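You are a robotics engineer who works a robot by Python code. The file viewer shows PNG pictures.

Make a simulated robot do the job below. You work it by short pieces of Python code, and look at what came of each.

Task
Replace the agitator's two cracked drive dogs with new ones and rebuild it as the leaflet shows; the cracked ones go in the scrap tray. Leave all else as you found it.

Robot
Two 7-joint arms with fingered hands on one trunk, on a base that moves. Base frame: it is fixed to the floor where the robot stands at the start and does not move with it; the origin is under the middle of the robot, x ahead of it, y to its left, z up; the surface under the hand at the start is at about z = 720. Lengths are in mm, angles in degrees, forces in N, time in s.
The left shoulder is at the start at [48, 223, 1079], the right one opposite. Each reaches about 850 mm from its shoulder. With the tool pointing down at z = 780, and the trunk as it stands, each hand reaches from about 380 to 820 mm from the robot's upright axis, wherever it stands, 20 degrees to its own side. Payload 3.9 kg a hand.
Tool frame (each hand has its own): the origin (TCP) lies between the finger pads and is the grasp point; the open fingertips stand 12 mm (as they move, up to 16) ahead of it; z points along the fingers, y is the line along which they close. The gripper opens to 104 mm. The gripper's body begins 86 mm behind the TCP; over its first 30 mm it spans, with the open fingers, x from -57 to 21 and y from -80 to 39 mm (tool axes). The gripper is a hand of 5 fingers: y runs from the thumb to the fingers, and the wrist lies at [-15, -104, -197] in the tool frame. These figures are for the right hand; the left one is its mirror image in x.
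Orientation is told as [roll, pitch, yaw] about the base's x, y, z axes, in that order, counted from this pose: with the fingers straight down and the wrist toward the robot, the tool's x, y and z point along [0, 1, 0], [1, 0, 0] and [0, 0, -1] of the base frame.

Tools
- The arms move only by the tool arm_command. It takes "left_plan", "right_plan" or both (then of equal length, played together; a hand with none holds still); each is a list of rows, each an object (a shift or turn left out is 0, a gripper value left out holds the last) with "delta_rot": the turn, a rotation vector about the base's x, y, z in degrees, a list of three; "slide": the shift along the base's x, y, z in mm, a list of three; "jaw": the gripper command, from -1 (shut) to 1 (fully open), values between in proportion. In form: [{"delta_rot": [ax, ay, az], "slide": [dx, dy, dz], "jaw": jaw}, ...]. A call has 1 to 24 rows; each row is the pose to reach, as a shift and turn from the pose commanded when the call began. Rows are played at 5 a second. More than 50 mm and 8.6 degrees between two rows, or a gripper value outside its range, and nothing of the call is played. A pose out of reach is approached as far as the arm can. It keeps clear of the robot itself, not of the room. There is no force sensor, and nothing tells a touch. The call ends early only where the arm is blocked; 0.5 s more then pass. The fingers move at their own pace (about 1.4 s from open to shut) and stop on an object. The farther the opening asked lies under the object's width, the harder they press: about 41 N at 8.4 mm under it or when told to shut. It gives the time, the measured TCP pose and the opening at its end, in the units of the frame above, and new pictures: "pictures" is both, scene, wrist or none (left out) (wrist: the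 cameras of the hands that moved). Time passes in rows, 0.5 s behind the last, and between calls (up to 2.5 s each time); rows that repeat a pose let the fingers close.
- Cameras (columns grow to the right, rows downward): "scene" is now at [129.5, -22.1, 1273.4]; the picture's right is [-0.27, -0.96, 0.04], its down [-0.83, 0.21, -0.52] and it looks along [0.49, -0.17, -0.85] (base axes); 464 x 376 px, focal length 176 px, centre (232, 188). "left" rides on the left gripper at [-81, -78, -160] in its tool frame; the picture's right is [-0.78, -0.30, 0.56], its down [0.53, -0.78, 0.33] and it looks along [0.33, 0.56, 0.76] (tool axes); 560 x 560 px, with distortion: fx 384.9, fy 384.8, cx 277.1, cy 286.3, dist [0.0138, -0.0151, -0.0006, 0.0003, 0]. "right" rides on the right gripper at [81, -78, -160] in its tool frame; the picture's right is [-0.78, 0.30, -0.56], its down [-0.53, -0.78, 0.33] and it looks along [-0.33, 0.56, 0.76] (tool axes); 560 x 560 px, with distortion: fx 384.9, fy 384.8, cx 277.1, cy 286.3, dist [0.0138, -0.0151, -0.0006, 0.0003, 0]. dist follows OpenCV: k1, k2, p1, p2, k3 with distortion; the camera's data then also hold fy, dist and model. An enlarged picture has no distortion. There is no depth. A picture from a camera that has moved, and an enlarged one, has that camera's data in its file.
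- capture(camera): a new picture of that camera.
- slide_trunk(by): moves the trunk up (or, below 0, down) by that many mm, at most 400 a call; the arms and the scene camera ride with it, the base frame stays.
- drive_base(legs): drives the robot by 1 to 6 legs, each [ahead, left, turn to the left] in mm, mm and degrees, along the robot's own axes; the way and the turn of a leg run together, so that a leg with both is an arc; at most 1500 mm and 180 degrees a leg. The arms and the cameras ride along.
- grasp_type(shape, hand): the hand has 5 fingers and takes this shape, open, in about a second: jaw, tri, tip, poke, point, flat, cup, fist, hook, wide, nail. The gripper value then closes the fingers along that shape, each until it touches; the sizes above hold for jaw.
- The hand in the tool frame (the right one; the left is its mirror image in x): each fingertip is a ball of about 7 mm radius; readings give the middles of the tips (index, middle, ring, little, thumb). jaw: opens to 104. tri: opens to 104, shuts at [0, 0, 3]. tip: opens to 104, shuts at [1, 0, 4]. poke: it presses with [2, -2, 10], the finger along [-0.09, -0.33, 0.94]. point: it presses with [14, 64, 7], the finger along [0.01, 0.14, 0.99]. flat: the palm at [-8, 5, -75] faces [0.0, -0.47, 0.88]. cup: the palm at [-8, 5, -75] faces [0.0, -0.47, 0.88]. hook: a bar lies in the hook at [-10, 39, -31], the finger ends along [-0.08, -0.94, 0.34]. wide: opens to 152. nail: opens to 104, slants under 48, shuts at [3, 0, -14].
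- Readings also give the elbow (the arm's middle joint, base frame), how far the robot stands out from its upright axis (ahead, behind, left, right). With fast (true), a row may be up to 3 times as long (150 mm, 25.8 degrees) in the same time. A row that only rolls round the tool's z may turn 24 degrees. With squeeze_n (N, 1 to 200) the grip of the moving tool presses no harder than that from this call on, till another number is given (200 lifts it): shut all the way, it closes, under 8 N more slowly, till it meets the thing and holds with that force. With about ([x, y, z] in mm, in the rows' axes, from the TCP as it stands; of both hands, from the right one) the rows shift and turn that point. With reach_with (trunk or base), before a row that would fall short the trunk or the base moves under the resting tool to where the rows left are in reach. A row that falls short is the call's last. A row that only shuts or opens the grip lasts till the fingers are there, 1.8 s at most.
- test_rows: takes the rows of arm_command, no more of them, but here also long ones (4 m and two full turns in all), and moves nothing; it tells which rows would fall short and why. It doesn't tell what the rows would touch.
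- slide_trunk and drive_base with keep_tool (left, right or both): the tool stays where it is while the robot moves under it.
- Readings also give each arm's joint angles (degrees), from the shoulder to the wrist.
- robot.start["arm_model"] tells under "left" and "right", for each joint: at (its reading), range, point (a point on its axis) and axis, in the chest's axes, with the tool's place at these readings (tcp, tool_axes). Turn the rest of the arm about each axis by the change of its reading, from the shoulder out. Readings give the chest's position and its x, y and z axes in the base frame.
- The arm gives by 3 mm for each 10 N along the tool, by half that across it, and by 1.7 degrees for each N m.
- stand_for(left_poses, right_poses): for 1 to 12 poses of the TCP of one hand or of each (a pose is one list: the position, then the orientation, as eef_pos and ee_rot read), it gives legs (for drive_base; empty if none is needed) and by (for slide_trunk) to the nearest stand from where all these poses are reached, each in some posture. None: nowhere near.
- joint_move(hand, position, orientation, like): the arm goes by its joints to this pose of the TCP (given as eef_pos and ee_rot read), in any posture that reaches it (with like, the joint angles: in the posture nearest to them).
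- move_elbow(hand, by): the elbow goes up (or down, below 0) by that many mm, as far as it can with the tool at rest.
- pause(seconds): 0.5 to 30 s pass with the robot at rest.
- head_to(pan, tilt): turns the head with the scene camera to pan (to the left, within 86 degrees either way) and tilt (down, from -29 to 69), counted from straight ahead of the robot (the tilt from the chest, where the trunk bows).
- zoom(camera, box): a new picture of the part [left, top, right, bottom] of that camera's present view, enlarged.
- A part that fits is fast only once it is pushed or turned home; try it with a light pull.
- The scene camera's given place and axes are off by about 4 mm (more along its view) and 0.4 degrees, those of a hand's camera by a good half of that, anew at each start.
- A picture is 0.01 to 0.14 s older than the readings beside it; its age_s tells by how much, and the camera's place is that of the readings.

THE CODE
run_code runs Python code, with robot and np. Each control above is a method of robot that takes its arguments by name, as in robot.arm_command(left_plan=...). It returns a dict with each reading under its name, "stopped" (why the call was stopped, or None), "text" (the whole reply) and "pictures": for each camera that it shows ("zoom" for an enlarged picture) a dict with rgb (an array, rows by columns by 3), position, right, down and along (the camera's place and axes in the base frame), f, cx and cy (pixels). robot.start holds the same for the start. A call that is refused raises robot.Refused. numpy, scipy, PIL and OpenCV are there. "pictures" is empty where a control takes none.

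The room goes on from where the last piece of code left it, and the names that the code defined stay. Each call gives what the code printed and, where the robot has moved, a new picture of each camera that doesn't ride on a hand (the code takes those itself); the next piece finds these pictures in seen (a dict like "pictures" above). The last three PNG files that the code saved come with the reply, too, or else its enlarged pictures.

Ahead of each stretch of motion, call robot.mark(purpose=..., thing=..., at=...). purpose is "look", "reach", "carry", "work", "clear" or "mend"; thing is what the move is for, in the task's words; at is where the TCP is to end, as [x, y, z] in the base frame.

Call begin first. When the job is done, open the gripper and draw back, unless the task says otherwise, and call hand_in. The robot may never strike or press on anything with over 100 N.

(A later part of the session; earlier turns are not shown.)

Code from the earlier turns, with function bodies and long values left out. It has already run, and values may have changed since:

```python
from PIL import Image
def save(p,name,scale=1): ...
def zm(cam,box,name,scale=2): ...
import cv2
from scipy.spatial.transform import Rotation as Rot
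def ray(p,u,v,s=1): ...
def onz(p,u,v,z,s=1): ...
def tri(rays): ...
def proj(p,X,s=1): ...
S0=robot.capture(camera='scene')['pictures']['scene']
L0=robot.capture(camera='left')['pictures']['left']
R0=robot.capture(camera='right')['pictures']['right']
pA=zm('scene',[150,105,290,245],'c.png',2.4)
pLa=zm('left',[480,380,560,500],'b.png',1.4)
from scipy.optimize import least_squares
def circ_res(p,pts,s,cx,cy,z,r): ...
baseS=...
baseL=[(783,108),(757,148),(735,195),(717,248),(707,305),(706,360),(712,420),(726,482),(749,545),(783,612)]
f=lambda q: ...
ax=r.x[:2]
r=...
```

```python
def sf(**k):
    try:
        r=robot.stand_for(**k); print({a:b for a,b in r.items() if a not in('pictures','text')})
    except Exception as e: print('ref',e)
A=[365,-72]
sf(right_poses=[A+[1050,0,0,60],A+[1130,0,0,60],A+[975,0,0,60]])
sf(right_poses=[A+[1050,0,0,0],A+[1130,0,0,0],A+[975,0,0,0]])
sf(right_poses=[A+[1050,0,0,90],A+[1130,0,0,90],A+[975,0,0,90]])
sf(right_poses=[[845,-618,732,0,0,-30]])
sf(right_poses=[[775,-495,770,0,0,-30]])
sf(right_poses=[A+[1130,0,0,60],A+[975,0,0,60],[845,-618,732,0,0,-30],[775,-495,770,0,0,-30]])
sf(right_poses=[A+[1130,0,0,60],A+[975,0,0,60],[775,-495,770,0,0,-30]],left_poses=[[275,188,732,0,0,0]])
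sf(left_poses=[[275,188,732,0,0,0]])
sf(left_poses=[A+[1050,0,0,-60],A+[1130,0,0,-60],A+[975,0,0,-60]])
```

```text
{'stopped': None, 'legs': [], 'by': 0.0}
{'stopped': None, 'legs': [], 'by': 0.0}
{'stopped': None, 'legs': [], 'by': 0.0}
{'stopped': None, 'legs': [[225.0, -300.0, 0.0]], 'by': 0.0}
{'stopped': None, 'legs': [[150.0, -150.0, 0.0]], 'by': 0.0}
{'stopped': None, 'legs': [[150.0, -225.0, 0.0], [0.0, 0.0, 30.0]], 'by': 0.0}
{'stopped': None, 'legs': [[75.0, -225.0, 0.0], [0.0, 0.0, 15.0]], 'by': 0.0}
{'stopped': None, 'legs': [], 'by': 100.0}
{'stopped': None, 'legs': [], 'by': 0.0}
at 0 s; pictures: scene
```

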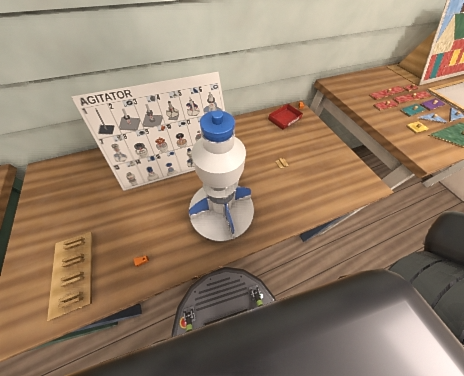

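```python
AM=robot.start['arm_model']
Rdown=np.array([[0,1,0],[1,0,0],[0,0,-1.]]).T
def Rrpy(rpy): return Rot.from_euler('xyz',rpy,degrees=True).as_matrix()@Rdown
def rpy_of(R): return Rot.from_matrix(R@Rdown.T).as_euler('xyz',degrees=True)
def rod(a,t):
    K=np.array([[0,-a[2],a[1]],[a[2],0,-a[0]],[-a[1],a[0],0]]);return np.eye(3)+np.sin(t)*K+(1-np.cos(t))*K@K
def fk(hand,q,chest):
    m=AM[hand];R=np.eye(3);t=np.zeros(3);pts=[]
    for i in range(7):
        a=np.array(m['axis'][i]);a=a/np.linalg.norm(a);p=np.array(m['point'][i])
        pts.append(R@p+t)
        Ri=rod(a,np.radians(q[i]-m['at'][i]))
        t=t+R@(p-Ri@p);R=R@Ri
    P=R@np.array(m['tcp'])+t;T=R@np.array(m['tool_axes']).T
    cp,cR=chest
    return cp+cR@P,cR@T,[cp+cR@p for p in pts]
def chest_of(r): return np.array(r['chest position']),np.array(r['chest axes']).T
ST=robot.start
CH0=chest_of(ST)
for h in('left','right'):
    P,T,pts=fk(h,ST[h+'_joint angles'],CH0);print(P,rpy_of(T),np.array(pts))
def ik(hand,P,R,chest,q0,w=0.02,marg=0):
    rg=np.array(AM[hand]['range']);lo=rg[:,0]+marg;hi=rg[:,1]-marg
    q0=np.clip(q0,lo+1e-3,hi-1e-3)
    def f(q):
        p,T,_=fk(hand,q,chest)
        return np.r_[p-P,200*Rot.from_matrix(T@R.T).as_rotvec(),w*(q-q0)]
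    r=least_squares(f,q0,bounds=(lo,hi),max_nfev=60)
    return r.x,np.linalg.norm(r.fun[:6])
qR=np.array(ST['right_joint angles']);qL=np.array(ST['left_joint angles'])
for z in (1120,1050,975):
  for yaw in (-30,0,30,60,90,120,150):
    q,e=ik('right',np.array(A+[z]),Rrpy([0,0,yaw]),CH0,qR)
    pts=fk('right',q,CH0)[2]
    print(z,yaw,q,round(e,1),'elbow',pts[3],'wrist',pts[5])
```

```text
[ 478.   106.9 1273.9] [-0.   0.   0.1] [[  47.7  153.7 1079.6]
 [  47.7  223.2 1079.7]
 [ 123.9  259.2 1130.4]
 [ 301.6  326.9 1260. ]
 [ 334.9  268.7 1332.6]
 [ 373.6  121.8 1471.3]
 [ 406.7  121.8 1427.3]]
[ 403.3 -300.2 1262.6] [ 0.  0. -0.] [[  47.7 -153.4 1079.6]
 [  47.8 -222.9 1079.7]
 [  91.5 -302.1 1118. ]
 [ 200.1 -475.9 1222.8]
 [ 237.9 -435.1 1304.4]
 [ 298.8 -315.2 1459.9]
 [ 331.9 -315.1 1416. ]]
1120 -30 [138.1  23.1 -82.8 114.5 -78.8 113.8 -62.7] 0.0 elbow [ 280.9 -333.4 1282.5] wrist [ 267.1  -32.7 1317.3]
1120 0 [130.9  31.9 -73.7 120.8 -85.2 103.9 -91. ] 0.0 elbow [ 285.4 -379.7 1242.9] wrist [ 260.6  -87.  1317.3]
1120 30 [ 123.3   39.6  -67.2  121.3  -82.8   91.1 -123. ] 0.0 elbow [ 282.3 -417.3 1201.7] wrist [ 282.1 -137.2 1317.3]
1120 60 [ 114.4   41.8  -60.8  115.8  -72.8   84.6 -157.5] 0.0 elbow [ 289.7 -428.3 1163.1] wrist [ 325.8 -170.  1317.3]
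1120 90 [  88.7   17.4  -24.4  109.3  -78.4  115.  -172. ] 23.0 elbow [ 361.9 -312.8 1049.4] wrist [ 362.  -173.4 1318.4]
1120 120 [  87.8   12.8  -22.6  109.6  -66.5  115.  -172. ] 98.6 elbow [ 367.4 -287.8 1043.5] wrist [ 357.9 -160.5 1318.3]
1120 150 [  84.5    5.3  -18.5  108.8  -51.7  115.  -172. ] 168.1 elbow [ 370.4 -247.  1024.6] wrist [ 365.3 -147.  1310.6]
1050 -30 [129.5  23.  -84.7 123.3 -84.9 111.8 -54.2] 0.0 elbow [ 309.1 -332.8 1244.9] wrist [ 267.1  -32.7 1247.3]
1050 0 [122.2  32.7 -76.1 130.1 -93.4 102.1 -84.2] 0.0 elbow [ 305.8 -383.4 1203.6] wrist [ 260.6  -87.  1247.3]
1050 30 [ 115.7   42.2  -70.8  130.6  -91.6   86.4 -118.4] 0.0 elbow [ 288.3 -428.9 1165.5] wrist [ 282.1 -137.2 1247.3]
1050 60 [ 108.    46.2  -65.9  124.6  -79.7   77.  -156.3] 0.0 elbow [ 282.3 -446.6 1131.4] wrist [ 325.8 -170.  1247.3]
1050 90 [  77.7   17.8  -24.6  118.2  -84.6  115.  -172. ] 31.2 elbow [ 349.8 -315.   990.3] wrist [ 355.8 -167.4 1254.9]
1050 120 [  80.2   14.1  -26.   117.9  -72.   115.  -172. ] 106.8 elbow [ 358.5 -294.1 1001.8] wrist [ 346.2 -146.2 1266. ]
1050 150 [  79.9    7.9  -24.5  118.   -57.8  115.  -172. ] 178.7 elbow [ 363.5 -259.7  998.2] wrist [ 337.9 -129.2 1270.5]
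975 -30 [116.5  21.8 -86.5 129.7 -95.9 113.7 -47. ] 0.0 elbow [ 342.  -326.1 1182. ] wrist [ 267.1  -32.7 1172.3]
975 0 [ 110.3   32.3  -79.7  137.  -106.3  102.6  -79. ] 0.0 elbow [ 327.1 -381.5 1146.8] wrist [ 260.6  -87.  1172.3]
975 30 [ 105.9   43.8  -76.   137.6 -104.8   82.9 -114.5] 0.0 elbow [ 294.3 -435.6 1120.8] wrist [ 282.1 -137.2 1172.3]
975 60 [ 101.1   49.5  -73.3  131.2  -90.2   69.  -155.2] 0.0 elbow [ 274.2 -459.6 1099.7] wrist [ 325.8 -170.  1172.3]
975 90 [  73.9   28.8  -38.2  126.5  -90.   100.8 -172. ] 47.1 elbow [ 322.5 -369.8  976.4] wrist [ 341.1 -152.8 1187.1]
975 120 [  73.2   15.5  -32.   125.1  -80.3  115.  -172. ] 121.7 elbow [ 344.9 -300.2  963.8] wrist [ 330.5 -126.1 1211.4]
975 150 [  76.5   10.3  -33.8  127.1  -67.4  115.  -172. ] 193.7 elbow [ 356.3 -270.7  978.6] wrist [ 302.9 -102.2 1224.7]
at 0 s; pictures: none, as the robot has not moved
```

```python
from scipy.interpolate import CubicSpline, PchipInterpolator
last=dict(ST)
cmd={h:[np.array(ST[h+'_eef_pos'],float),Rrpy([0,0,0])] for h in('left','right')}
jaw={'left':1.0,'right':1.0}
def meas(h,r=None):
    r=r or last; return np.array(r[h+'_eef_pos'],float),Rrpy(r[h+'_ee_rot'])
def upd(r):
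    for k,v in r.items():
        if k not in('pictures',): last[k]=v
def rep(h,r=None):
    r=r or last
    P,R=meas(h,r)
    print(h,'t',r.get('clock'),'stop',r.get('stopped'),'pos',P,'rot',r[h+'_ee_rot'],'err',P-cmd[h][0],'w',r[h+'_gripper_width'],'q',r[h+'_joint angles'])
def w2j(w): return float(np.clip(w/52-1,-1,1))
def mkpath(h,wps,vmax=40,wmax=7.5,acc=14,endv=None,start=None,j0=None):
    """wps: list of (P,rpy or R or None, jaw or None); smooth path through them -> list of (P,R,jaw)"""
    P0,R0_=start or cmd[h]
    Ps=[np.array(P0,float)];Rs=[R0_];Js=[jaw[h] if j0 is None else j0]
    for w in wps:
        w=list(w)+[None]*(3-len(w))
        Ps.append(np.array(w[0],float))
        Rs.append(Rs[-1] if w[1] is None else (np.array(w[1]) if np.ndim(w[1])==2 else Rrpy(w[1])))
        Js.append(Js[-1] if w[2] is None else w[2])
    Ps=np.array(Ps)
    E=np.array([rpy_of(R) for R in Rs]);E=np.degrees(np.unwrap(np.radians(E),axis=0))
    d=np.maximum(np.linalg.norm(np.diff(Ps,axis=0),axis=1),np.linalg.norm(np.diff(E,axis=0),axis=1)*vmax/wmax)+1e-3
    s=np.r_[0,np.cumsum(d)]
    f=PchipInterpolator(s,np.c_[Ps,E,Js]) if len(s)>2 else (lambda x:np.array([np.interp(x,s,c) for c in np.c_[Ps,E,Js].T]).T)
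    ss=np.linspace(0,s[-1],600);X=f(ss)
    dl=np.maximum(np.linalg.norm(np.diff(X[:,:3],axis=0),axis=1),np.linalg.norm(np.diff(X[:,3:6],axis=0),axis=1)*vmax/wmax)+1e-9
    l=np.r_[0,np.cumsum(dl)];L=l[-1];lm=(l[1:]+l[:-1])/2
    a2=endv or acc
    v=np.minimum(vmax,np.minimum(np.sqrt(2*acc*lm),np.sqrt(2*a2*(L-lm))))+1e-9
    t=np.r_[0,np.cumsum(dl/v)];n=max(1,int(np.ceil(t[-1])))
    Y=f(np.interp(np.arange(1,n+1)*t[-1]/n,t,ss))
    return [(y[:3],Rrpy(y[3:6]),float(np.clip(y[6],-1,1))) for y in Y]
def rows_of(h,path,base=None):
    P0,R0_=base or cmd[h]
    return [dict(slide=[float(x) for x in P-P0],delta_rot=[float(x) for x in Rot.from_matrix(R@R0_.T).as_rotvec(degrees=True)],jaw=j) for P,R,j in path]
def test(h,path):
    k=max(1,int(np.ceil(len(path)/24)));pp=path[::-1][::k][::-1]
    r=robot.test_rows(**{h+'_plan':rows_of(h,pp)});print(r['text']);return r
def play(h,path,quiet=False,**kw):
    n=len(path);k=int(np.ceil(n/24));m=int(np.ceil(n/k))
    for i in range(0,n,m):
        seg=path[i:i+m]
        r=robot.arm_command(**{h+'_plan':rows_of(h,seg)},**kw);upd(r)
        cmd[h]=[np.array(seg[-1][0]),seg[-1][1]];jaw[h]=seg[-1][2]
        if r['stopped']:
            print('STOPPED',r['text']);cmd[h]=list(meas(h));break
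    if not quiet: rep(h)
    return r
def go(h,wps,vmax=40,wmax=7.5,acc=14,endv=None,**kw): return play(h,mkpath(h,wps,vmax,wmax,acc,endv),**kw)
def grip(h,j,**kw): return play(h,[(cmd[h][0],cmd[h][1],j)],**kw)
pth=mkpath('right',[([365,-72,1150],[0,0,60],w2j(44))])
print(len(pth));t=test('right',pth)
```

```text
11
every row is in reach
right fingertips at the last pose, as now bent (base frame): [[388.0, -18.0, 1148.0], [404.0, -25.0, 1147.0], [418.0, -34.0, 1151.0], [430.0, -43.0, 1170.0], [335.0, -122.0, 1149.0]]
at 0 s; pictures: scene
```

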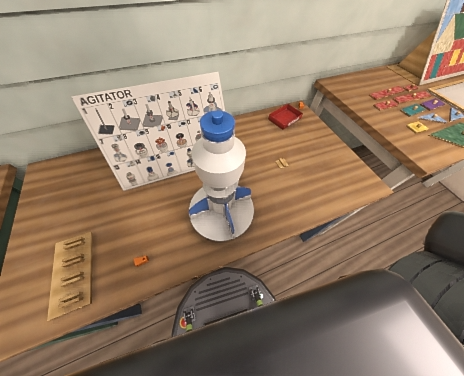

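```python
robot.mark(purpose='reach',thing='agitator lid',at=[365,-72,1110])
r=robot.grasp_type(shape='tri',hand='right');upd(r);print(r['right_fingertips'])
r=go('right',[([365,-72,1155],[0,0,60],w2j(44))])
print(r['text'])
R1=robot.capture(camera='right')['pictures']['right'];save(R1,'a.png',1.6)
pB=zm('scene',[170,70,270,190],'b.png',2.4)
```

```text
[[9.2, 58.3, 3.0], [-8.4, 59.1, 3.5], [-25.0, -7.3, -51.7], [-37.1, -8.9, -54.7], [0.5, -58.8, 1.6]]
right t 4.2 stop None pos [ 363.7  -72.  1157.8] rot [0.1, 0.2, 59.9] err [-1.3  0.   2.8] w 41.9 q [126.6, 42.0, -69.6, 110.1, -65.2, 81.9, -160.5]
clock: 4.2
left_eef_pos: [480.4, 105.7, 1272.0]
left_ee_rot: [-0.1, 0.0, 0.0]
left_gripper_width: 103.8
left_shape: jaw
left_fingertips: [[-5.9, 58.0, 3.4], [11.2, 58.8, 4.3], [28.2, 59.2, 0.5], [43.4, 57.1, -19.2], [-0.3, -59.3, 1.7]]
left_joint angles: [131.4, 21.4, -61.9, 76.5, 80.1, -115.3, 52.1]
left_elbow: [303.1, 324.2, 1256.4]
right_eef_pos: [363.7, -72.0, 1157.8]
right_ee_rot: [0.1, 0.2, 59.9]
right_gripper_width: 41.9
right_shape: tri
right_fingertips: [[8.1, 29.1, 3.3], [-8.6, 29.1, 3.8], [-24.4, -7.2, -56.0], [-37.4, -7.9, -62.3], [0.1, -30.1, 3.4]]
right_joint angles: [126.6, 42.0, -69.6, 110.1, -65.2, 81.9, -160.5]
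right_elbow: [266.6, -428.7, 1207.8]
right joints allow a turn about the tool's z of: [170.0, -10.0]
trunk travel left (down, up): [-200.0, 191.0]
robot x, y, heading: [3.7, -1.2, 0.3]
stands out: [555.0, 415.0, 405.0, 501.0]
chest position: [9.2, 0.5, 1083.8]
chest axes: [[0.991, 0.0001, -0.1337], [0.0, 1.0, 0.0004], [0.1337, -0.0004, 0.991]]
head pan, tilt: [-15.8, 51.3]
at 4 s; pictures: scene, a.png, b.png
```

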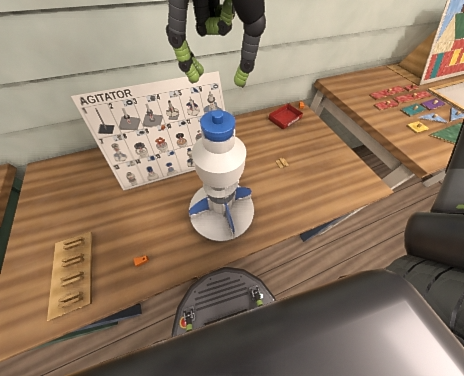

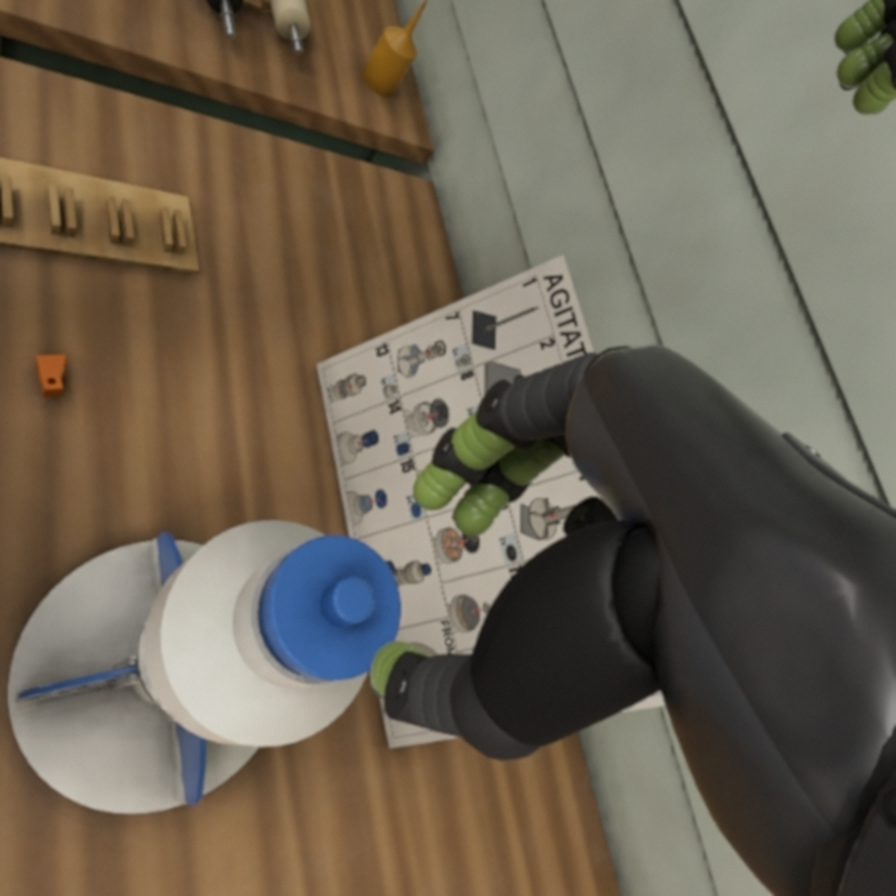

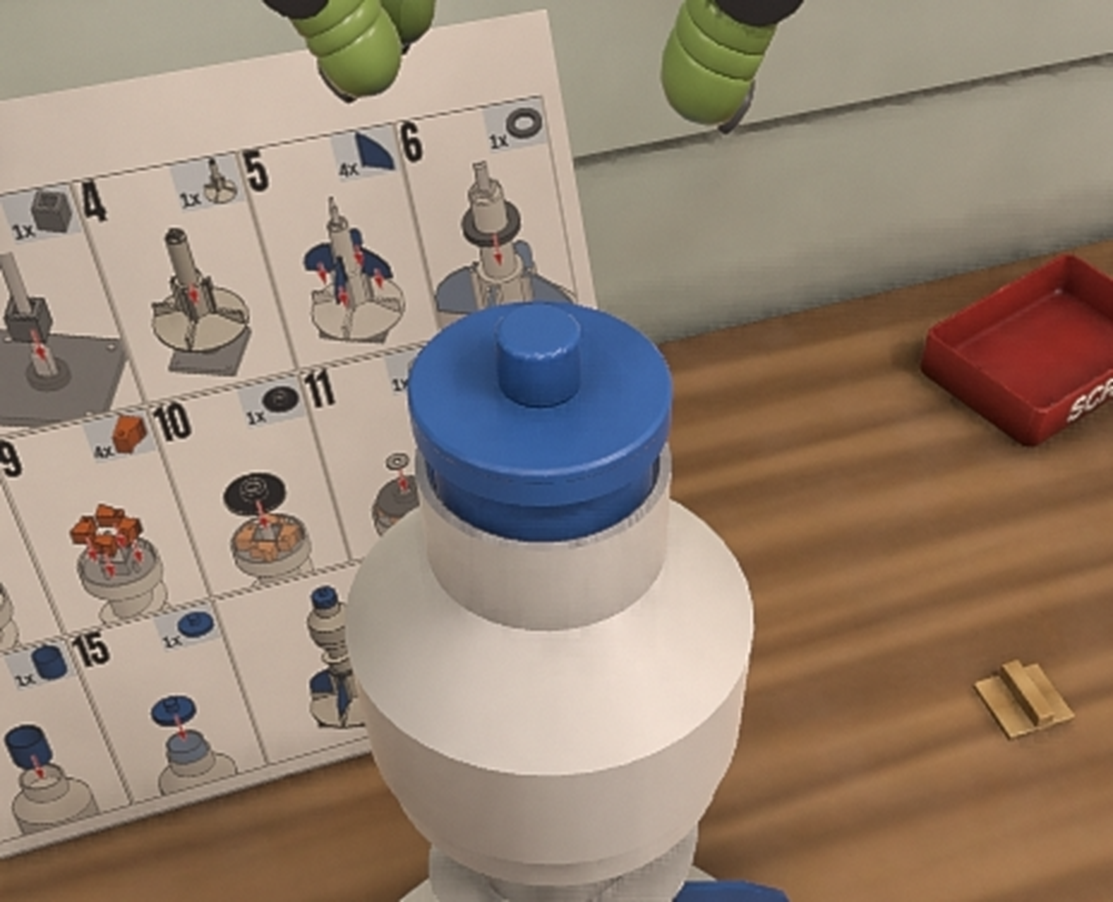

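```python
pC=zm('right',[70,305,270,505],'a.png',2)
pD=zm('right',[0,320,200,520],'b.png',1.6)
print({k:v for k,v in pC.items() if k!='rgb'});print({k:v for k,v in pB.items() if k!='rgb'})
for i in range(3):
    r=robot.capture(camera='right');print(r.keys(),r['pictures']['right']['position'])
```

```text
{'position': array([ 255.9,  -98.8, 1316.4]), 'right': array([ 0.8, -0.1,  0.6]), 'down': array([ 0.1, -0.9, -0.3]), 'along': array([ 0.6,  0.3, -0.8]), 'f': 1078.9, 'cx': 579.7, 'cy': -52.5, 'age_s': 0.045}
{'position': array([ 130.2,  -21.3, 1272.6]), 'right': array([-0.3, -1. ,  0. ]), 'down': array([-0.8,  0.2, -0.5]), 'along': array([ 0.5, -0.2, -0.9]), 'f': 550.1, 'cx': 269.6, 'cy': 369.7, 'age_s': 0.024}
dict_keys(['stopped', 'text', 'taken', 'pictures']) [ 255.9  -98.8 1316.4]
dict_keys(['stopped', 'text', 'taken', 'pictures']) [ 255.9  -98.8 1316.4]
dict_keys(['stopped', 'text', 'taken', 'pictures']) [ 255.9  -98.8 1316.4]
at 4 s; pictures: a.png, b.png
```

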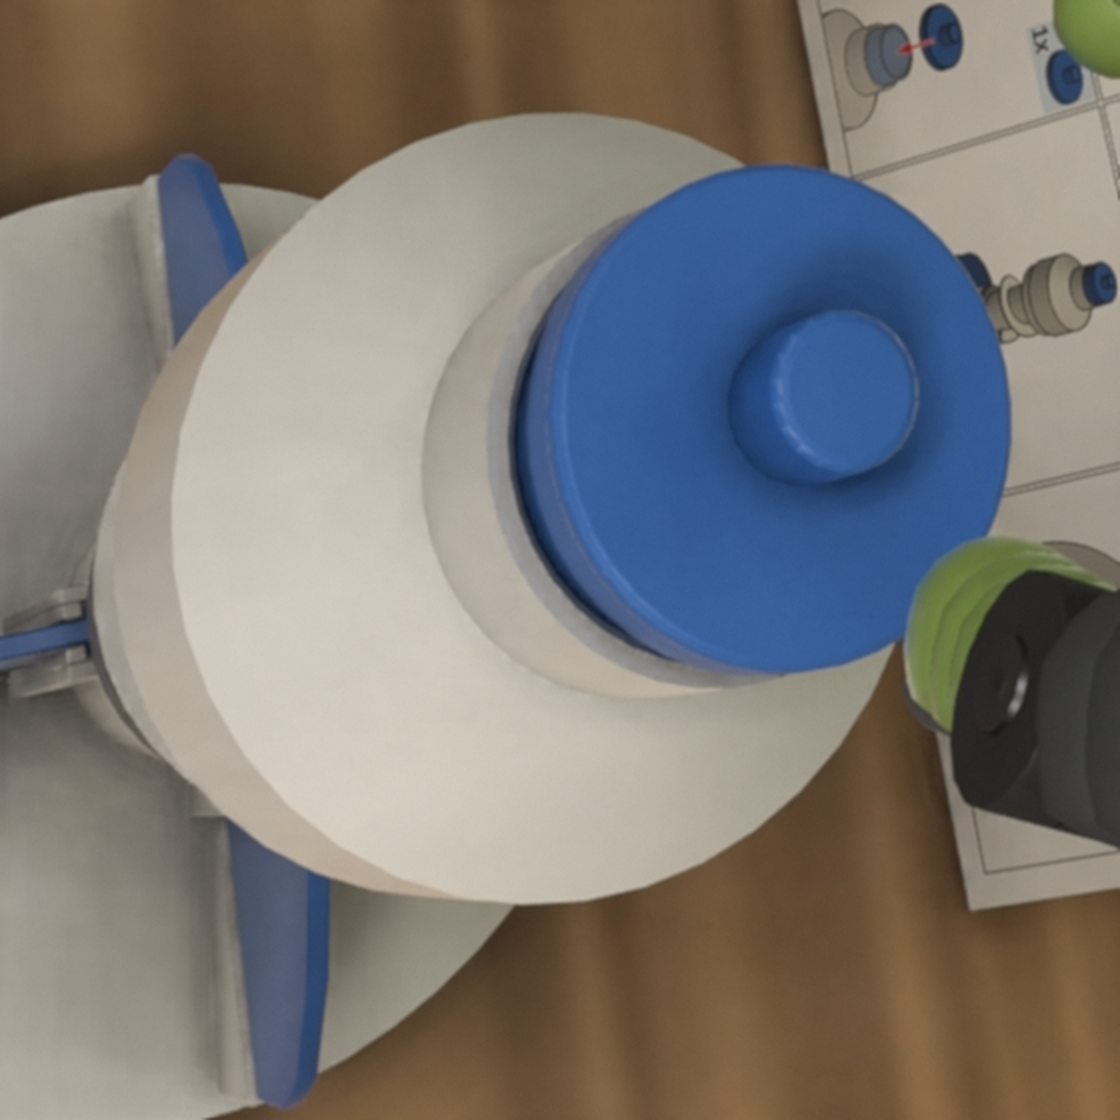

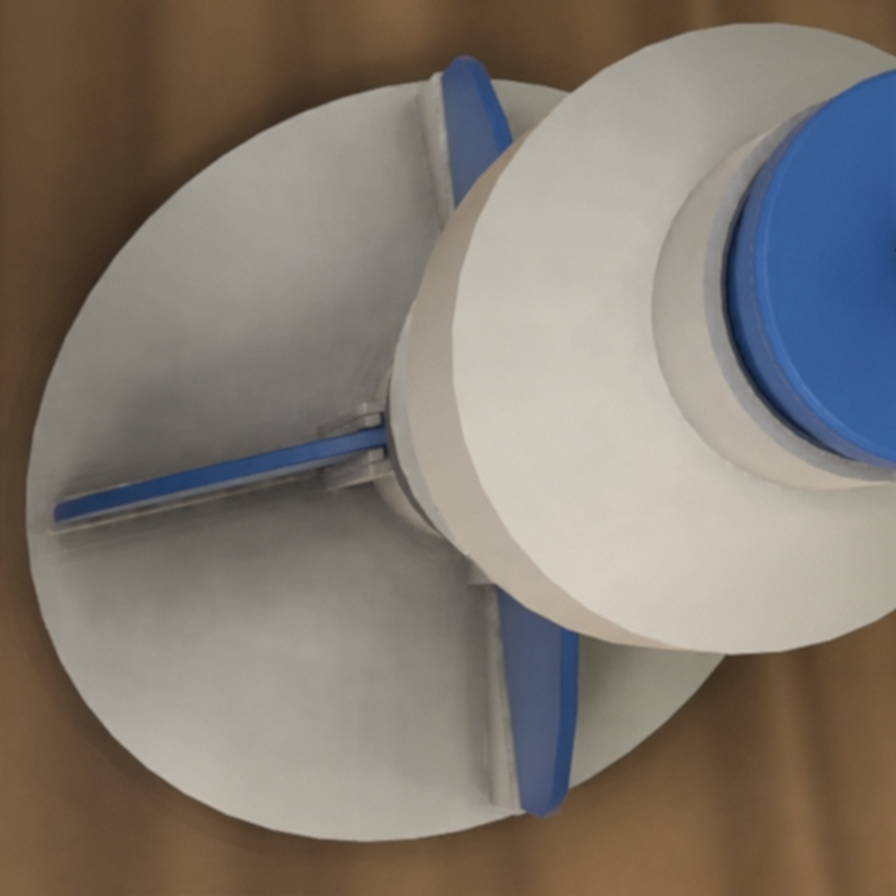

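```python
from scipy.ndimage import map_coordinates, gaussian_filter
from PIL import ImageDraw
C={}
C['lidtop']=[(pB,2.4,[(408,385),(430,345),(470,316),(610,316),(650,345),(670,385)]),
             (pC,2,[(780,166),(850,177),(930,228),(985,310),(1011,420),(997,515),(700,181)])]
C['knobtop']=[(pC,2,[(845,310),(895,332),(919,395),(900,445),(850,475),(795,450),(770,390),(790,335)]),(pB,2.4,[(497,333),(515,309),(540,304),(565,311),(580,333),(565,353),(540,359),(512,353)])]
C['knobbot']=[(pC,2,[(729,405),(742,448),(775,476),(810,484),(745,358)]),(pB,2.4,[(500,388),(515,402),(540,408),(565,402),(579,385)])]
C['lidbot']=[(pB,2.4,[(430,462),(480,494),(545,504),(610,488),(655,452)])]
C['necktop']=[(pC,2,[(487,430),(497,510),(530,585),(585,645),(650,678),(720,687),(500,350),(540,283)]),(pB,2.4,[(416,455),(435,500),(490,537),(550,545),(610,530),(655,495),(671,455)])]
C['neckbot']=[(pC,2,[(422,470),(435,555),(480,630),(550,680),(640,698),(440,375),(490,300)]),(pB,2.4,[(440,580),(490,618),(550,630),(610,615),(655,572)])]
C['shoulder']=[(pC,2,[(171,510),(185,620),(230,730),(320,830),(440,893),(540,904),(640,888),(750,830),(850,725),(560,112),(660,126),(450,125),(340,185),(200,370)]),
               (pB,2.4,[(346,625),(370,700),(440,755),(540,775),(640,755),(720,700),(753,625),(730,550),(690,515),(380,540)])]
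C['skirt']=[(pC,2,[(112,540),(125,650),(165,750),(230,822)]),(pB,2.4,[(440,835),(500,858),(560,862),(630,847),(690,805)])]
C['base']=[(pD,1.6,[(26,510),(45,610),(110,720),(220,808),(370,841),(480,828),(640,750),(715,670),(50,365),(120,250),(230,150),(380,87)]),(pA,2.4,baseS),(pLa,1.4,baseL)]
def fitall(C,ax0,init):
    names=list(C)
    def f(q):
        out=[]
        for i,n in enumerate(names):
            for p,s,pts in C[n]: out+=circ_res(p,pts,s,q[0],q[1],q[2+2*i],q[3+2*i])
        return out
    r=least_squares(f,np.r_[ax0,np.array([init[n] for n in names]).ravel()])
    print('axis',r.x[:2],'rms',np.sqrt(np.mean(r.fun**2)))
    for i,n in enumerate(names): print(n,r.x[2+2*i:4+2*i],[np.round(np.abs(circ_res(p,pts,s,*r.x[:2],*r.x[2+2*i:4+2*i])).max(),1) for p,s,pts in C[n]])
    return r.x
init=dict(lidtop=(1086,28),knobtop=(1098,9),knobbot=(1086,9),lidbot=(1076,28),necktop=(1065,29),neckbot=(1040,29),shoulder=(1015,53),skirt=(973,53),base=(753,105))
x=fitall(C,[365,-72],init)
for n in ('knobtop','shoulder','base','necktop'):
    r=least_squares(lambda q:sum([circ_res(p,pts,s,*q) for p,s,pts in C[n]],[]),[365,-72,*init[n]]);print(n,r.x,np.sqrt(np.mean(r.fun**2)))
def tips(h,r=None):
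    r=r or last;P,R=meas(h,r);return P+np.array(r[h+'_fingertips'])@R.T
def draw(p,name,s=2,circles=(),balls=(),pts=(),polys=()):
    im=Image.fromarray(p['rgb'].astype(np.uint8));im=im.resize((int(im.width*s),int(im.height*s)),Image.LANCZOS);d=ImageDraw.Draw(im)
    a=np.linspace(0,2*np.pi,73)
    for (x,y,z,r) in circles:
        for u,v in proj(p,np.c_[x+r*np.cos(a),y+r*np.sin(a),z+0*a],s): d.ellipse([u-1,v-1,u+1,v+1],fill=(255,0,0))
    for b in balls:
        n=b-np.array(p['position']);n/=np.linalg.norm(n);e1=np.cross(n,[0,0,1]);e1/=np.linalg.norm(e1);e2=np.cross(n,e1)
        for u,v in proj(p,b+7*np.outer(np.cos(a[::2]),e1)+7*np.outer(np.sin(a[::2]),e2),s): d.ellipse([u-1,v-1,u+1,v+1],fill=(255,0,255))
    for X in pts:
        u,v=proj(p,X,s)[0];d.line([u-7,v,u+7,v],fill=(0,255,255));d.line([u,v-7,u,v+7],fill=(0,255,255))
    for Q in polys:
        d.line([tuple(x) for x in proj(p,np.array(Q),s)],fill=(0,255,255))
    im.save(name)
T=tips('right')[[0,1,4]]
pE=robot.zoom(camera='scene',box=[175,45,260,105])['pictures']['zoom'];draw(pE,'a.png',2,balls=T)
pF=robot.zoom(camera='right',box=[210,270,380,450])['pictures']['zoom'];draw(pF,'b.png',1.8,balls=T)
```

```text
axis [366.3 -70.9] rms 0.6326806518088187
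lidtop [1085.1   28.1] [np.float64(0.9), np.float64(0.6)]
knobtop [1098.1    8.9] [np.float64(0.6), np.float64(0.8)]
knobbot [1086.     8.7] [np.float64(0.4), np.float64(0.8)]
lidbot [1076.9   27.6] [np.float64(1.0)]
necktop [1067.2   29.5] [np.float64(0.7), np.float64(1.3)]
neckbot [1040.6   29.4] [np.float64(0.4), np.float64(1.4)]
shoulder [1015.1   53. ] [np.float64(0.6), np.float64(1.3)]
skirt [977.6  53.5] [np.float64(0.5), np.float64(2.2)]
base [753.4 104.3] [np.float64(1.8), np.float64(1.7), np.float64(1.4)]
knobtop [ 366.4  -70.9 1098.     8.9] 0.3691749344856766
shoulder [ 366.6  -70.8 1014.7   53.1] 0.5055858712146758
base [366.3 -71.4 753.  104.4] 0.7845358067160104
necktop [ 365.4  -70.8 1067.8   29.1] 0.5277123551821031
at 4 s; pictures: a.png, b.png
```

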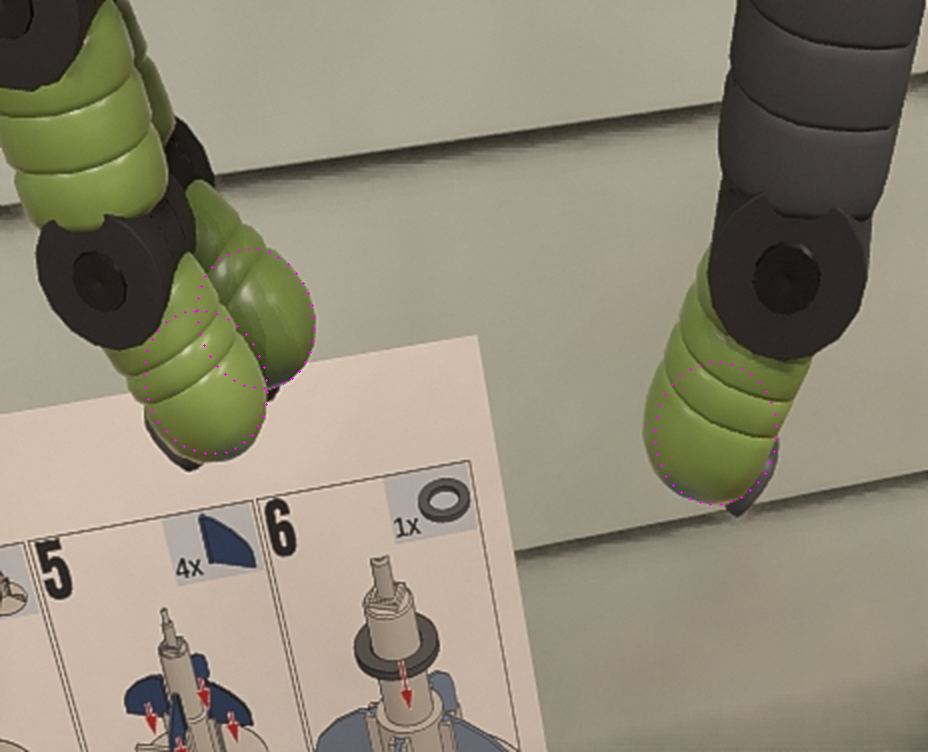

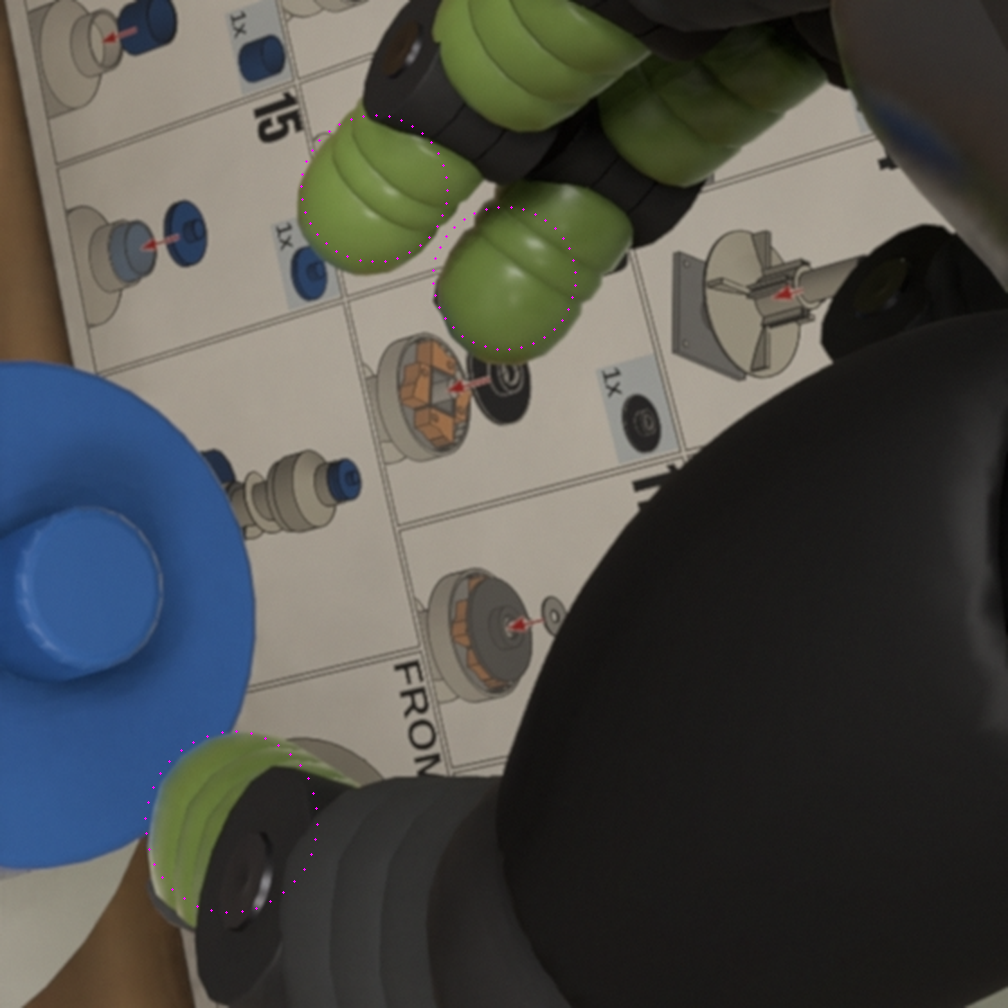

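```python
def ortho(p,x0,x1,y0,y1,z,res=1.0):
    xs=np.arange(x1,x0,-res);ys=np.arange(y1,y0,-res);X,Y=np.meshgrid(xs,ys,indexing='ij')
    uv=proj(p,np.c_[X.ravel(),Y.ravel(),np.full(X.size,z)]).reshape(*X.shape,2).astype(np.float32)
    return cv2.remap(p['rgb'].astype(np.uint8),uv[...,0],uv[...,1],cv2.INTER_CUBIC)
def ncc(a,b,sg=12):
    a=a.astype(float).mean(2);b=b.astype(float).mean(2);a=gaussian_filter(a,1.5)-gaussian_filter(a,sg);b=gaussian_filter(b,1.5)-gaussian_filter(b,sg)
    return (a*b).sum()/np.sqrt((a*a).sum()*(b*b).sum())
print([(z,round(ncc(ortho(S0,400,620,-400,-230,z),ortho(R0,400,620,-400,-230,z)),3)) for z in range(708,734,2)])
print([(z,round(ncc(ortho(S0,330,500,100,290,z),ortho(R1,330,500,100,290,z)),3)) for z in range(708,734,2)])
print([(z,round(ncc(ortho(S0,400,500,100,290,z),ortho(L0,400,500,100,290,z)),3)) for z in range(708,734,2)])
SP=dict(lid=[450,-490],cup=[350,-480],housing=[375,-325],nut=[605,-290],cover=[490,-235],rest=[510,-360])
for n,s in SP.items():
    r=robot.test_rows(right_plan=rows_of('right',[(np.array([s[0],s[1],1150.]),Rrpy([0,0,20]),0),(np.array([s[0],s[1],735.]),Rrpy([0,0,20]),0)]))
    print(n,r['text'].split('\n')[0:2])
```

```text
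[(708, np.float64(-0.026)), (710, np.float64(0.01)), (712, np.float64(0.053)), (714, np.float64(0.104)), (716, np.float64(0.165)), (718, np.float64(0.238)), (720, np.float64(0.321)), (722, np.float64(0.413)), (724, np.float64(0.508)), (726, np.float64(0.6)), (728, np.float64(0.682)), (730, np.float64(0.744)), (732, np.float64(0.779))]
[(708, np.float64(0.781)), (710, np.float64(0.827)), (712, np.float64(0.867)), (714, np.float64(0.904)), (716, np.float64(0.934)), (718, np.float64(0.958)), (720, np.float64(0.976)), (722, np.float64(0.987)), (724, np.float64(0.991)), (726, np.float64(0.987)), (728, np.float64(0.975)), (730, np.float64(0.955)), (732, np.float64(0.927))]
[(708, np.float64(0.429)), (710, np.float64(0.577)), (712, np.float64(0.71)), (714, np.float64(0.825)), (716, np.float64(0.913)), (718, np.float64(0.968)), (720, np.float64(0.985)), (722, np.float64(0.962)), (724, np.float64(0.9)), (726, np.float64(0.802)), (728, np.float64(0.675)), (730, np.float64(0.526)), (732, np.float64(0.365))]
lid ['right hand would fall short: row 1, 2 (row 1: joint 6, 7 at its end (1 is at the shoulder); short by 165.0 mm and 15.0 degrees; another posture of the arm reaches the last pose; with reach_with the robot looks for a place from which the rows are in reach)', 'right fingertips at the last pose, as now bent (base frame): [[474.0, -470.0, 732.0], [480.0, -487.0, 732.0], [451.0, -515.0, 791.0], [455.0, -526.0, 798.0], [421.0, -499.0, 733.0]]']
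cup ['right hand would fall short: row 1, 2 (row 1: joint 6, 7 at its end (1 is at the shoulder); short by 87.0 mm and 8.0 degrees; another posture of the arm reaches the last pose; with reach_with the robot looks for a place from which the rows are in reach)', 'right fingertips at the last pose, as now bent (base frame): [[374.0, -460.0, 732.0], [380.0, -477.0, 732.0], [351.0, -505.0, 791.0], [355.0, -516.0, 798.0], [321.0, -489.0, 733.0]]']
housing ['every row is in reach', 'right fingertips at the last pose, as now bent (base frame): [[399.0, -305.0, 732.0], [405.0, -322.0, 732.0], [376.0, -350.0, 791.0], [380.0, -361.0, 798.0], [346.0, -334.0, 733.0]]']
nut ['right hand would fall short: row 1 (row 1: joint 7 at its end (1 is at the shoulder); short by 29.0 mm and 3.0 degrees; another posture of the arm reaches the last pose; with reach_with the robot looks for a place from which the rows are in reach)', 'right fingertips at the last pose, as now bent (base frame): [[629.0, -270.0, 732.0], [635.0, -287.0, 732.0], [606.0, -315.0, 791.0], [610.0, -326.0, 798.0], [576.0, -299.0, 733.0]]']
cover ['every row is in reach', 'right fingertips at the last pose, as now bent (base frame): [[514.0, -215.0, 732.0], [520.0, -232.0, 732.0], [491.0, -260.0, 791.0], [495.0, -271.0, 798.0], [461.0, -244.0, 733.0]]']
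rest ['right hand would fall short: row 1 (row 1: joint 7 at its end (1 is at the shoulder); short by 9.0 mm and 1.0 degrees; another posture of the arm reaches the last pose; with reach_with the robot looks for a place from which the rows are in reach)', 'right fingertips at the last pose, as now bent (base frame): [[534.0, -340.0, 732.0], [540.0, -357.0, 732.0], [511.0, -385.0, 791.0], [515.0, -396.0, 798.0], [481.0, -369.0, 733.0]]']
at 4 s; pictures: scene
```

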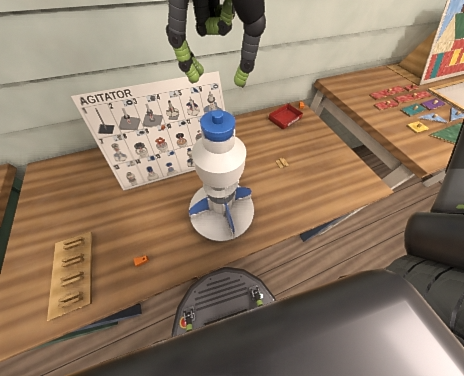

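```python
AX=np.array([366.3,-70.9]);ZT=721
cmd['right'][0]=meas('right')[0]
def ydir(yaw): return np.array([np.cos(np.radians(yaw)),np.sin(np.radians(yaw)),0])
def xdir(yaw): return np.array([-np.sin(np.radians(yaw)),np.cos(np.radians(yaw)),0])
def P3(xy,z): return np.array([xy[0],xy[1],z],float)
Glid=P3(AX,1098.3)-1.2*ydir(60)
robot.mark(purpose='reach',thing='agitator lid',at=list(Glid))
go('right',[(Glid,[0,0,60],w2j(32))],acc=8)
r=grip('right',-1,squeeze_n=12);print(r['right_fingertips'])
def look(X,half=45,names=('a.png','b.png'),cams=('scene','right'),s=(2,1.7),**kw):
    out=[]
    for c,n,sc in zip(cams,names,s):
        p=robot.capture(camera=c)['pictures'][c];u,v=proj(p,np.array(X,float))[0]
        H,W=p['rgb'].shape[:2];hh=half*p['f']/((np.array(X)-p['position'])@p['along'])
        hw=hh*W/H;hw=min(hw,W/2);hh=min(hh,H/2)
        u=np.clip(u,hw,W-hw);v=np.clip(v,hh,H-hh)
        z=robot.zoom(camera=c,box=[float(u-hw),float(v-hh),float(u+hw),float(v+hh)])['pictures']['zoom']
        draw(z,n,sc,**kw);out.append(z)
    return out
pp=look(P3(AX,1090),40)
```

```text
right t 5.9 stop None pos [ 366.4  -72.1 1096.8] rot [0.1, 0.1, 59.9] err [ 0.7 -0.2 -1.5] w 30.0 q [120.3, 45.7, -72.2, 119.0, -71.1, 75.7, -158.8]
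right t 7.1 stop None pos [ 366.6  -72.1 1096.9] rot [0.0, 0.2, 59.9] err [ 0.9 -0.2 -1.4] w 12.1 q [120.3, 45.7, -72.2, 119.0, -71.1, 75.8, -158.8]
[[9.8, 12.4, 3.8], [-8.5, 11.5, 3.9], [-24.7, -6.7, -56.8], [-36.1, -8.0, -60.8], [-0.1, -16.9, 3.4]]
at 7 s; pictures: scene, a.png, b.png
```

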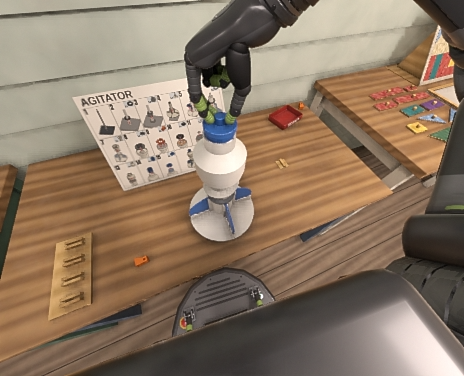

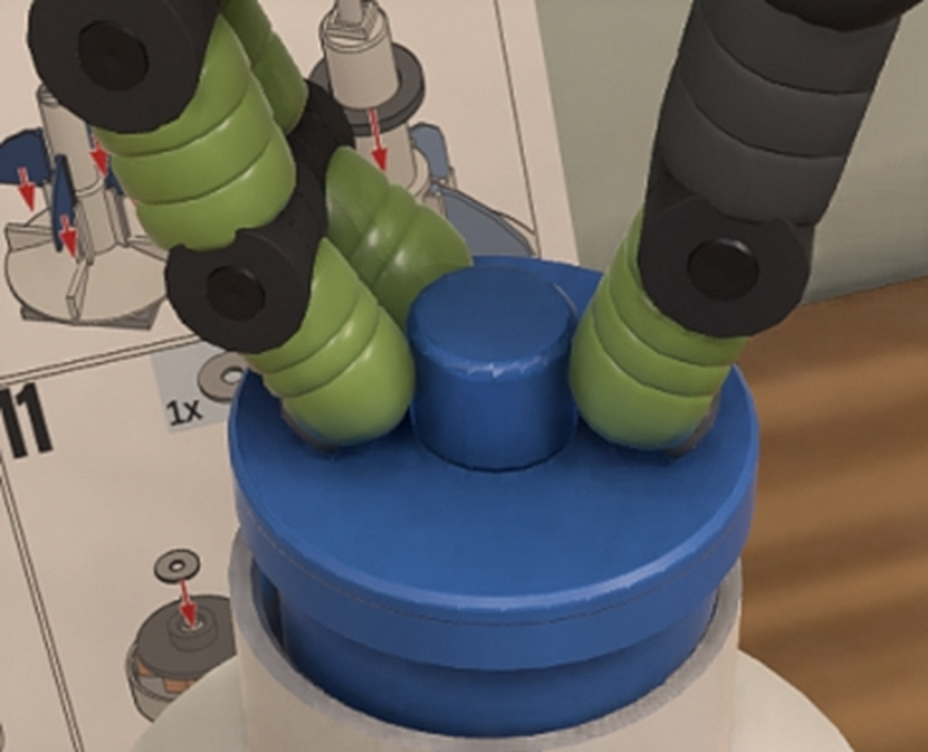

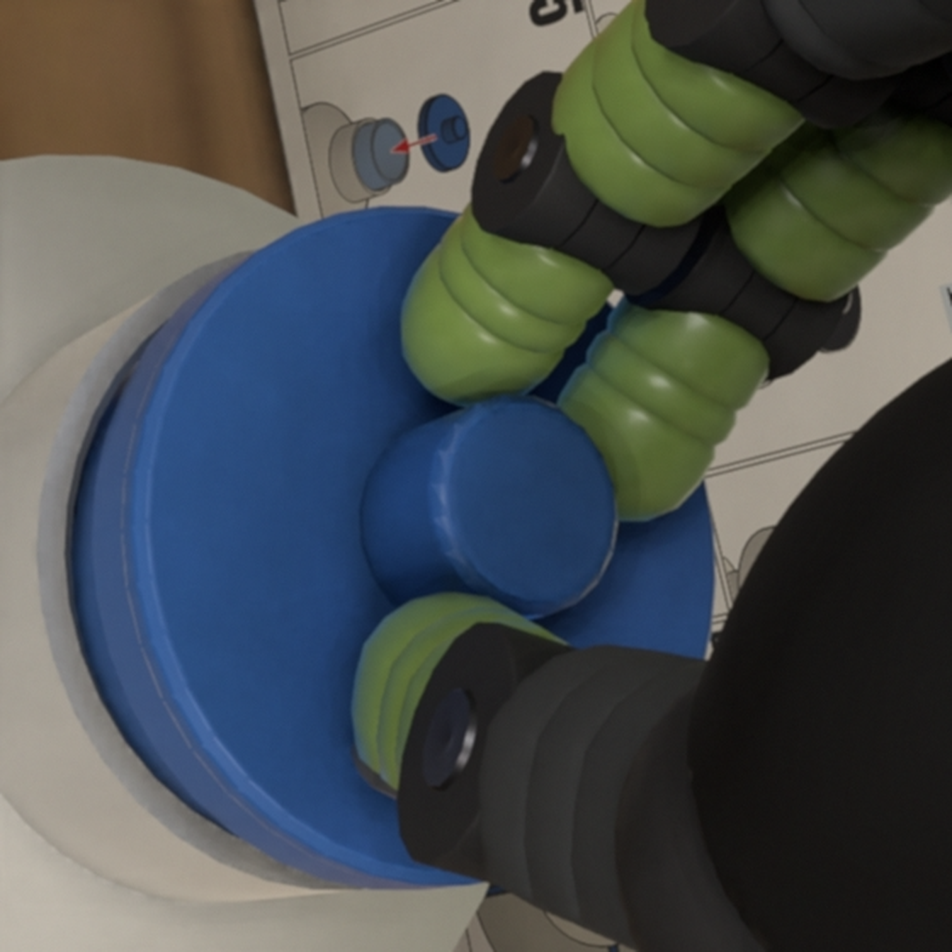

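```python
def circ3(T):
    a,b,c=T[:,:2];M=2*np.array([b-a,c-a]);o=np.linalg.solve(M,[b@b-a@a,c@c-a@a]);return o,np.linalg.norm(a-o)-7
def held(h='right'):
    T=np.array(last[h+'_fingertips'])[[0,1,4]];o,r=circ3(T);P,R=meas(h)
    print('held: tool',o,'r',round(r,1),'z',T[:,2],'base',P+R@np.r_[o,T[:,2].mean()])
held()
robot.mark(purpose='carry',thing='agitator lid',at=[450,-490,741])
go('right',[(Glid+[0,0,28],)],acc=5);held()
pp=look(P3(AX,1095),50)
```

```text
held: tool [ 1.3 -1. ] r 8.9 z [3.8 3.9 3.4] base [ 365.   -72.4 1093.2]
right t 8.4 stop None pos [ 365.6  -70.1 1124.7] rot [0.1, 0.2, 59.9] err [-0.1  1.8 -1.6] w 10.1 q [123.6, 44.0, -71.4, 114.8, -67.9, 78.3, -159.7]
held: tool [ 0.6 -0.1] r 6.8 z [4.  5.1 2.6] base [ 365.   -69.9 1120.8]
at 8 s; pictures: scene, a.png, b.png
```

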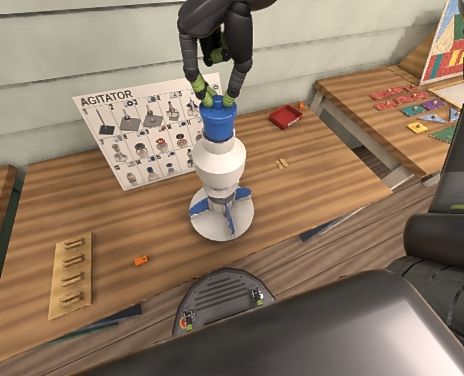

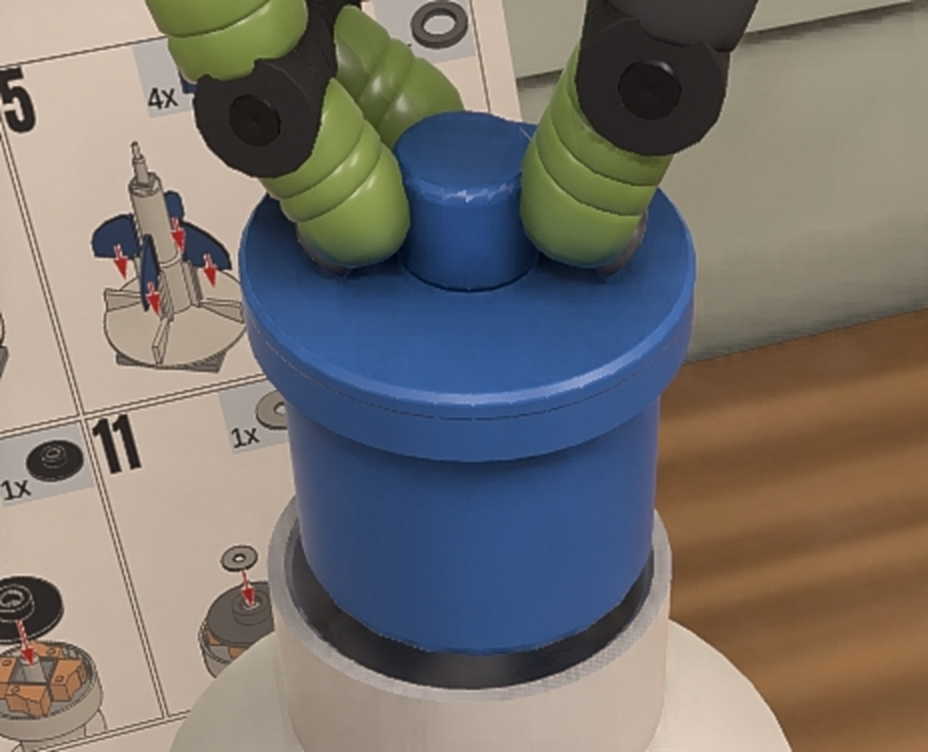

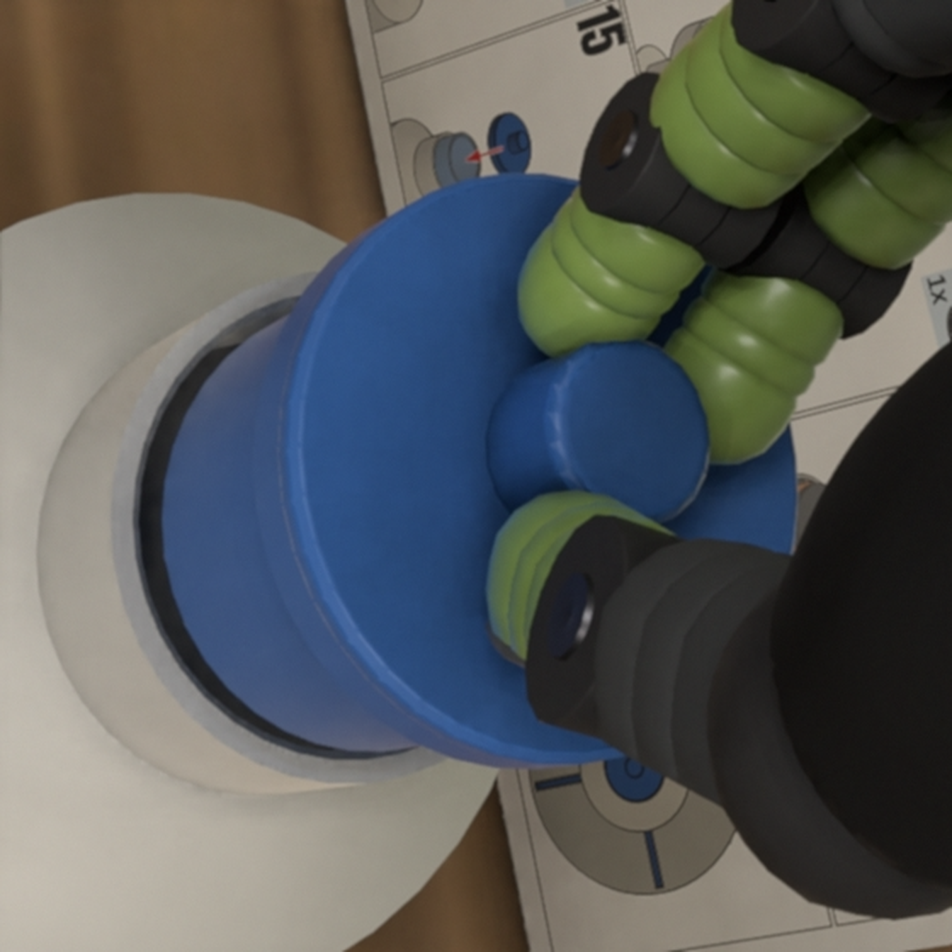

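```python
def fitc(obs,x0,fix={}):
    names=['x','y','z','r'];free=[i for i in range(4) if names[i] not in fix]
    def full(q):
        v=np.array(x0,float)
        for k,a in fix.items(): v[names.index(k)]=a
        v[free]=q;return v
    r=least_squares(lambda q:sum([circ_res(p,pts,s,*full(q)) for p,s,pts in obs],[]),np.array(x0,float)[free])
    print(full(r.x),'rms',round(float(np.sqrt(np.mean(r.fun**2))),2));return full(r.x)
cb=fitc([(pp[0],2,[(310,570),(345,614),(410,645),(475,652),(545,643),(610,607),(645,555)]),(pp[1],1.7,[(163,520),(175,600),(215,675),(280,730),(350,751),(178,430),(220,370)])],[366,-71,1070,25])
ni=fitc([(pp[0],2,[(286,560),(305,620),(370,670),(470,688),(570,668),(635,620),(654,560)]),(pp[1],1.7,[(135,520),(148,610),(195,690),(270,745),(340,760),(155,420),(210,345)])],[366,-71,1067,27])
no=fitc([(pp[0],2,[(268,560),(290,625),(360,680),(470,702),(580,680),(650,625),(672,560)]),(pp[1],1.7,[(112,520),(127,620),(180,710),(265,768),(350,782),(135,405),(200,318)])],[366,-71,1067,29])
lt=fitc([(pp[0],2,[(240,260),(258,205),(680,205),(695,260)]),(pp[1],1.7,[(520,173),(795,450),(785,560),(540,764)])],[366,-71,1112,28],fix=dict(r=28))
pth=mkpath('right',[(Glid+[0,-3,50],),([385,-200,1135],[0,0,40]),([440,-430,930],[0,0,-5]),([450,-490,830],[0,0,-15]),([450,-490,780],)])
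print(len(pth));t=test('right',pth)
```

```text
[ 366.7  -71.6 1069.2   24.9] rms 0.14
[ 367.3  -70.8 1063.9   26.7] rms 0.14
[ 366.8  -70.7 1064.4   29.1] rms 0.21
[ 364.7  -71.9 1115.1   28. ] rms 0.36
19
every row is in reach
right fingertips at the last pose, as now bent (base frame): [[463.0, -484.0, 774.0], [458.0, -500.0, 774.0], [439.0, -511.0, 842.0], [435.0, -522.0, 847.0], [437.0, -485.0, 775.0]]
at 8 s; pictures: scene
```

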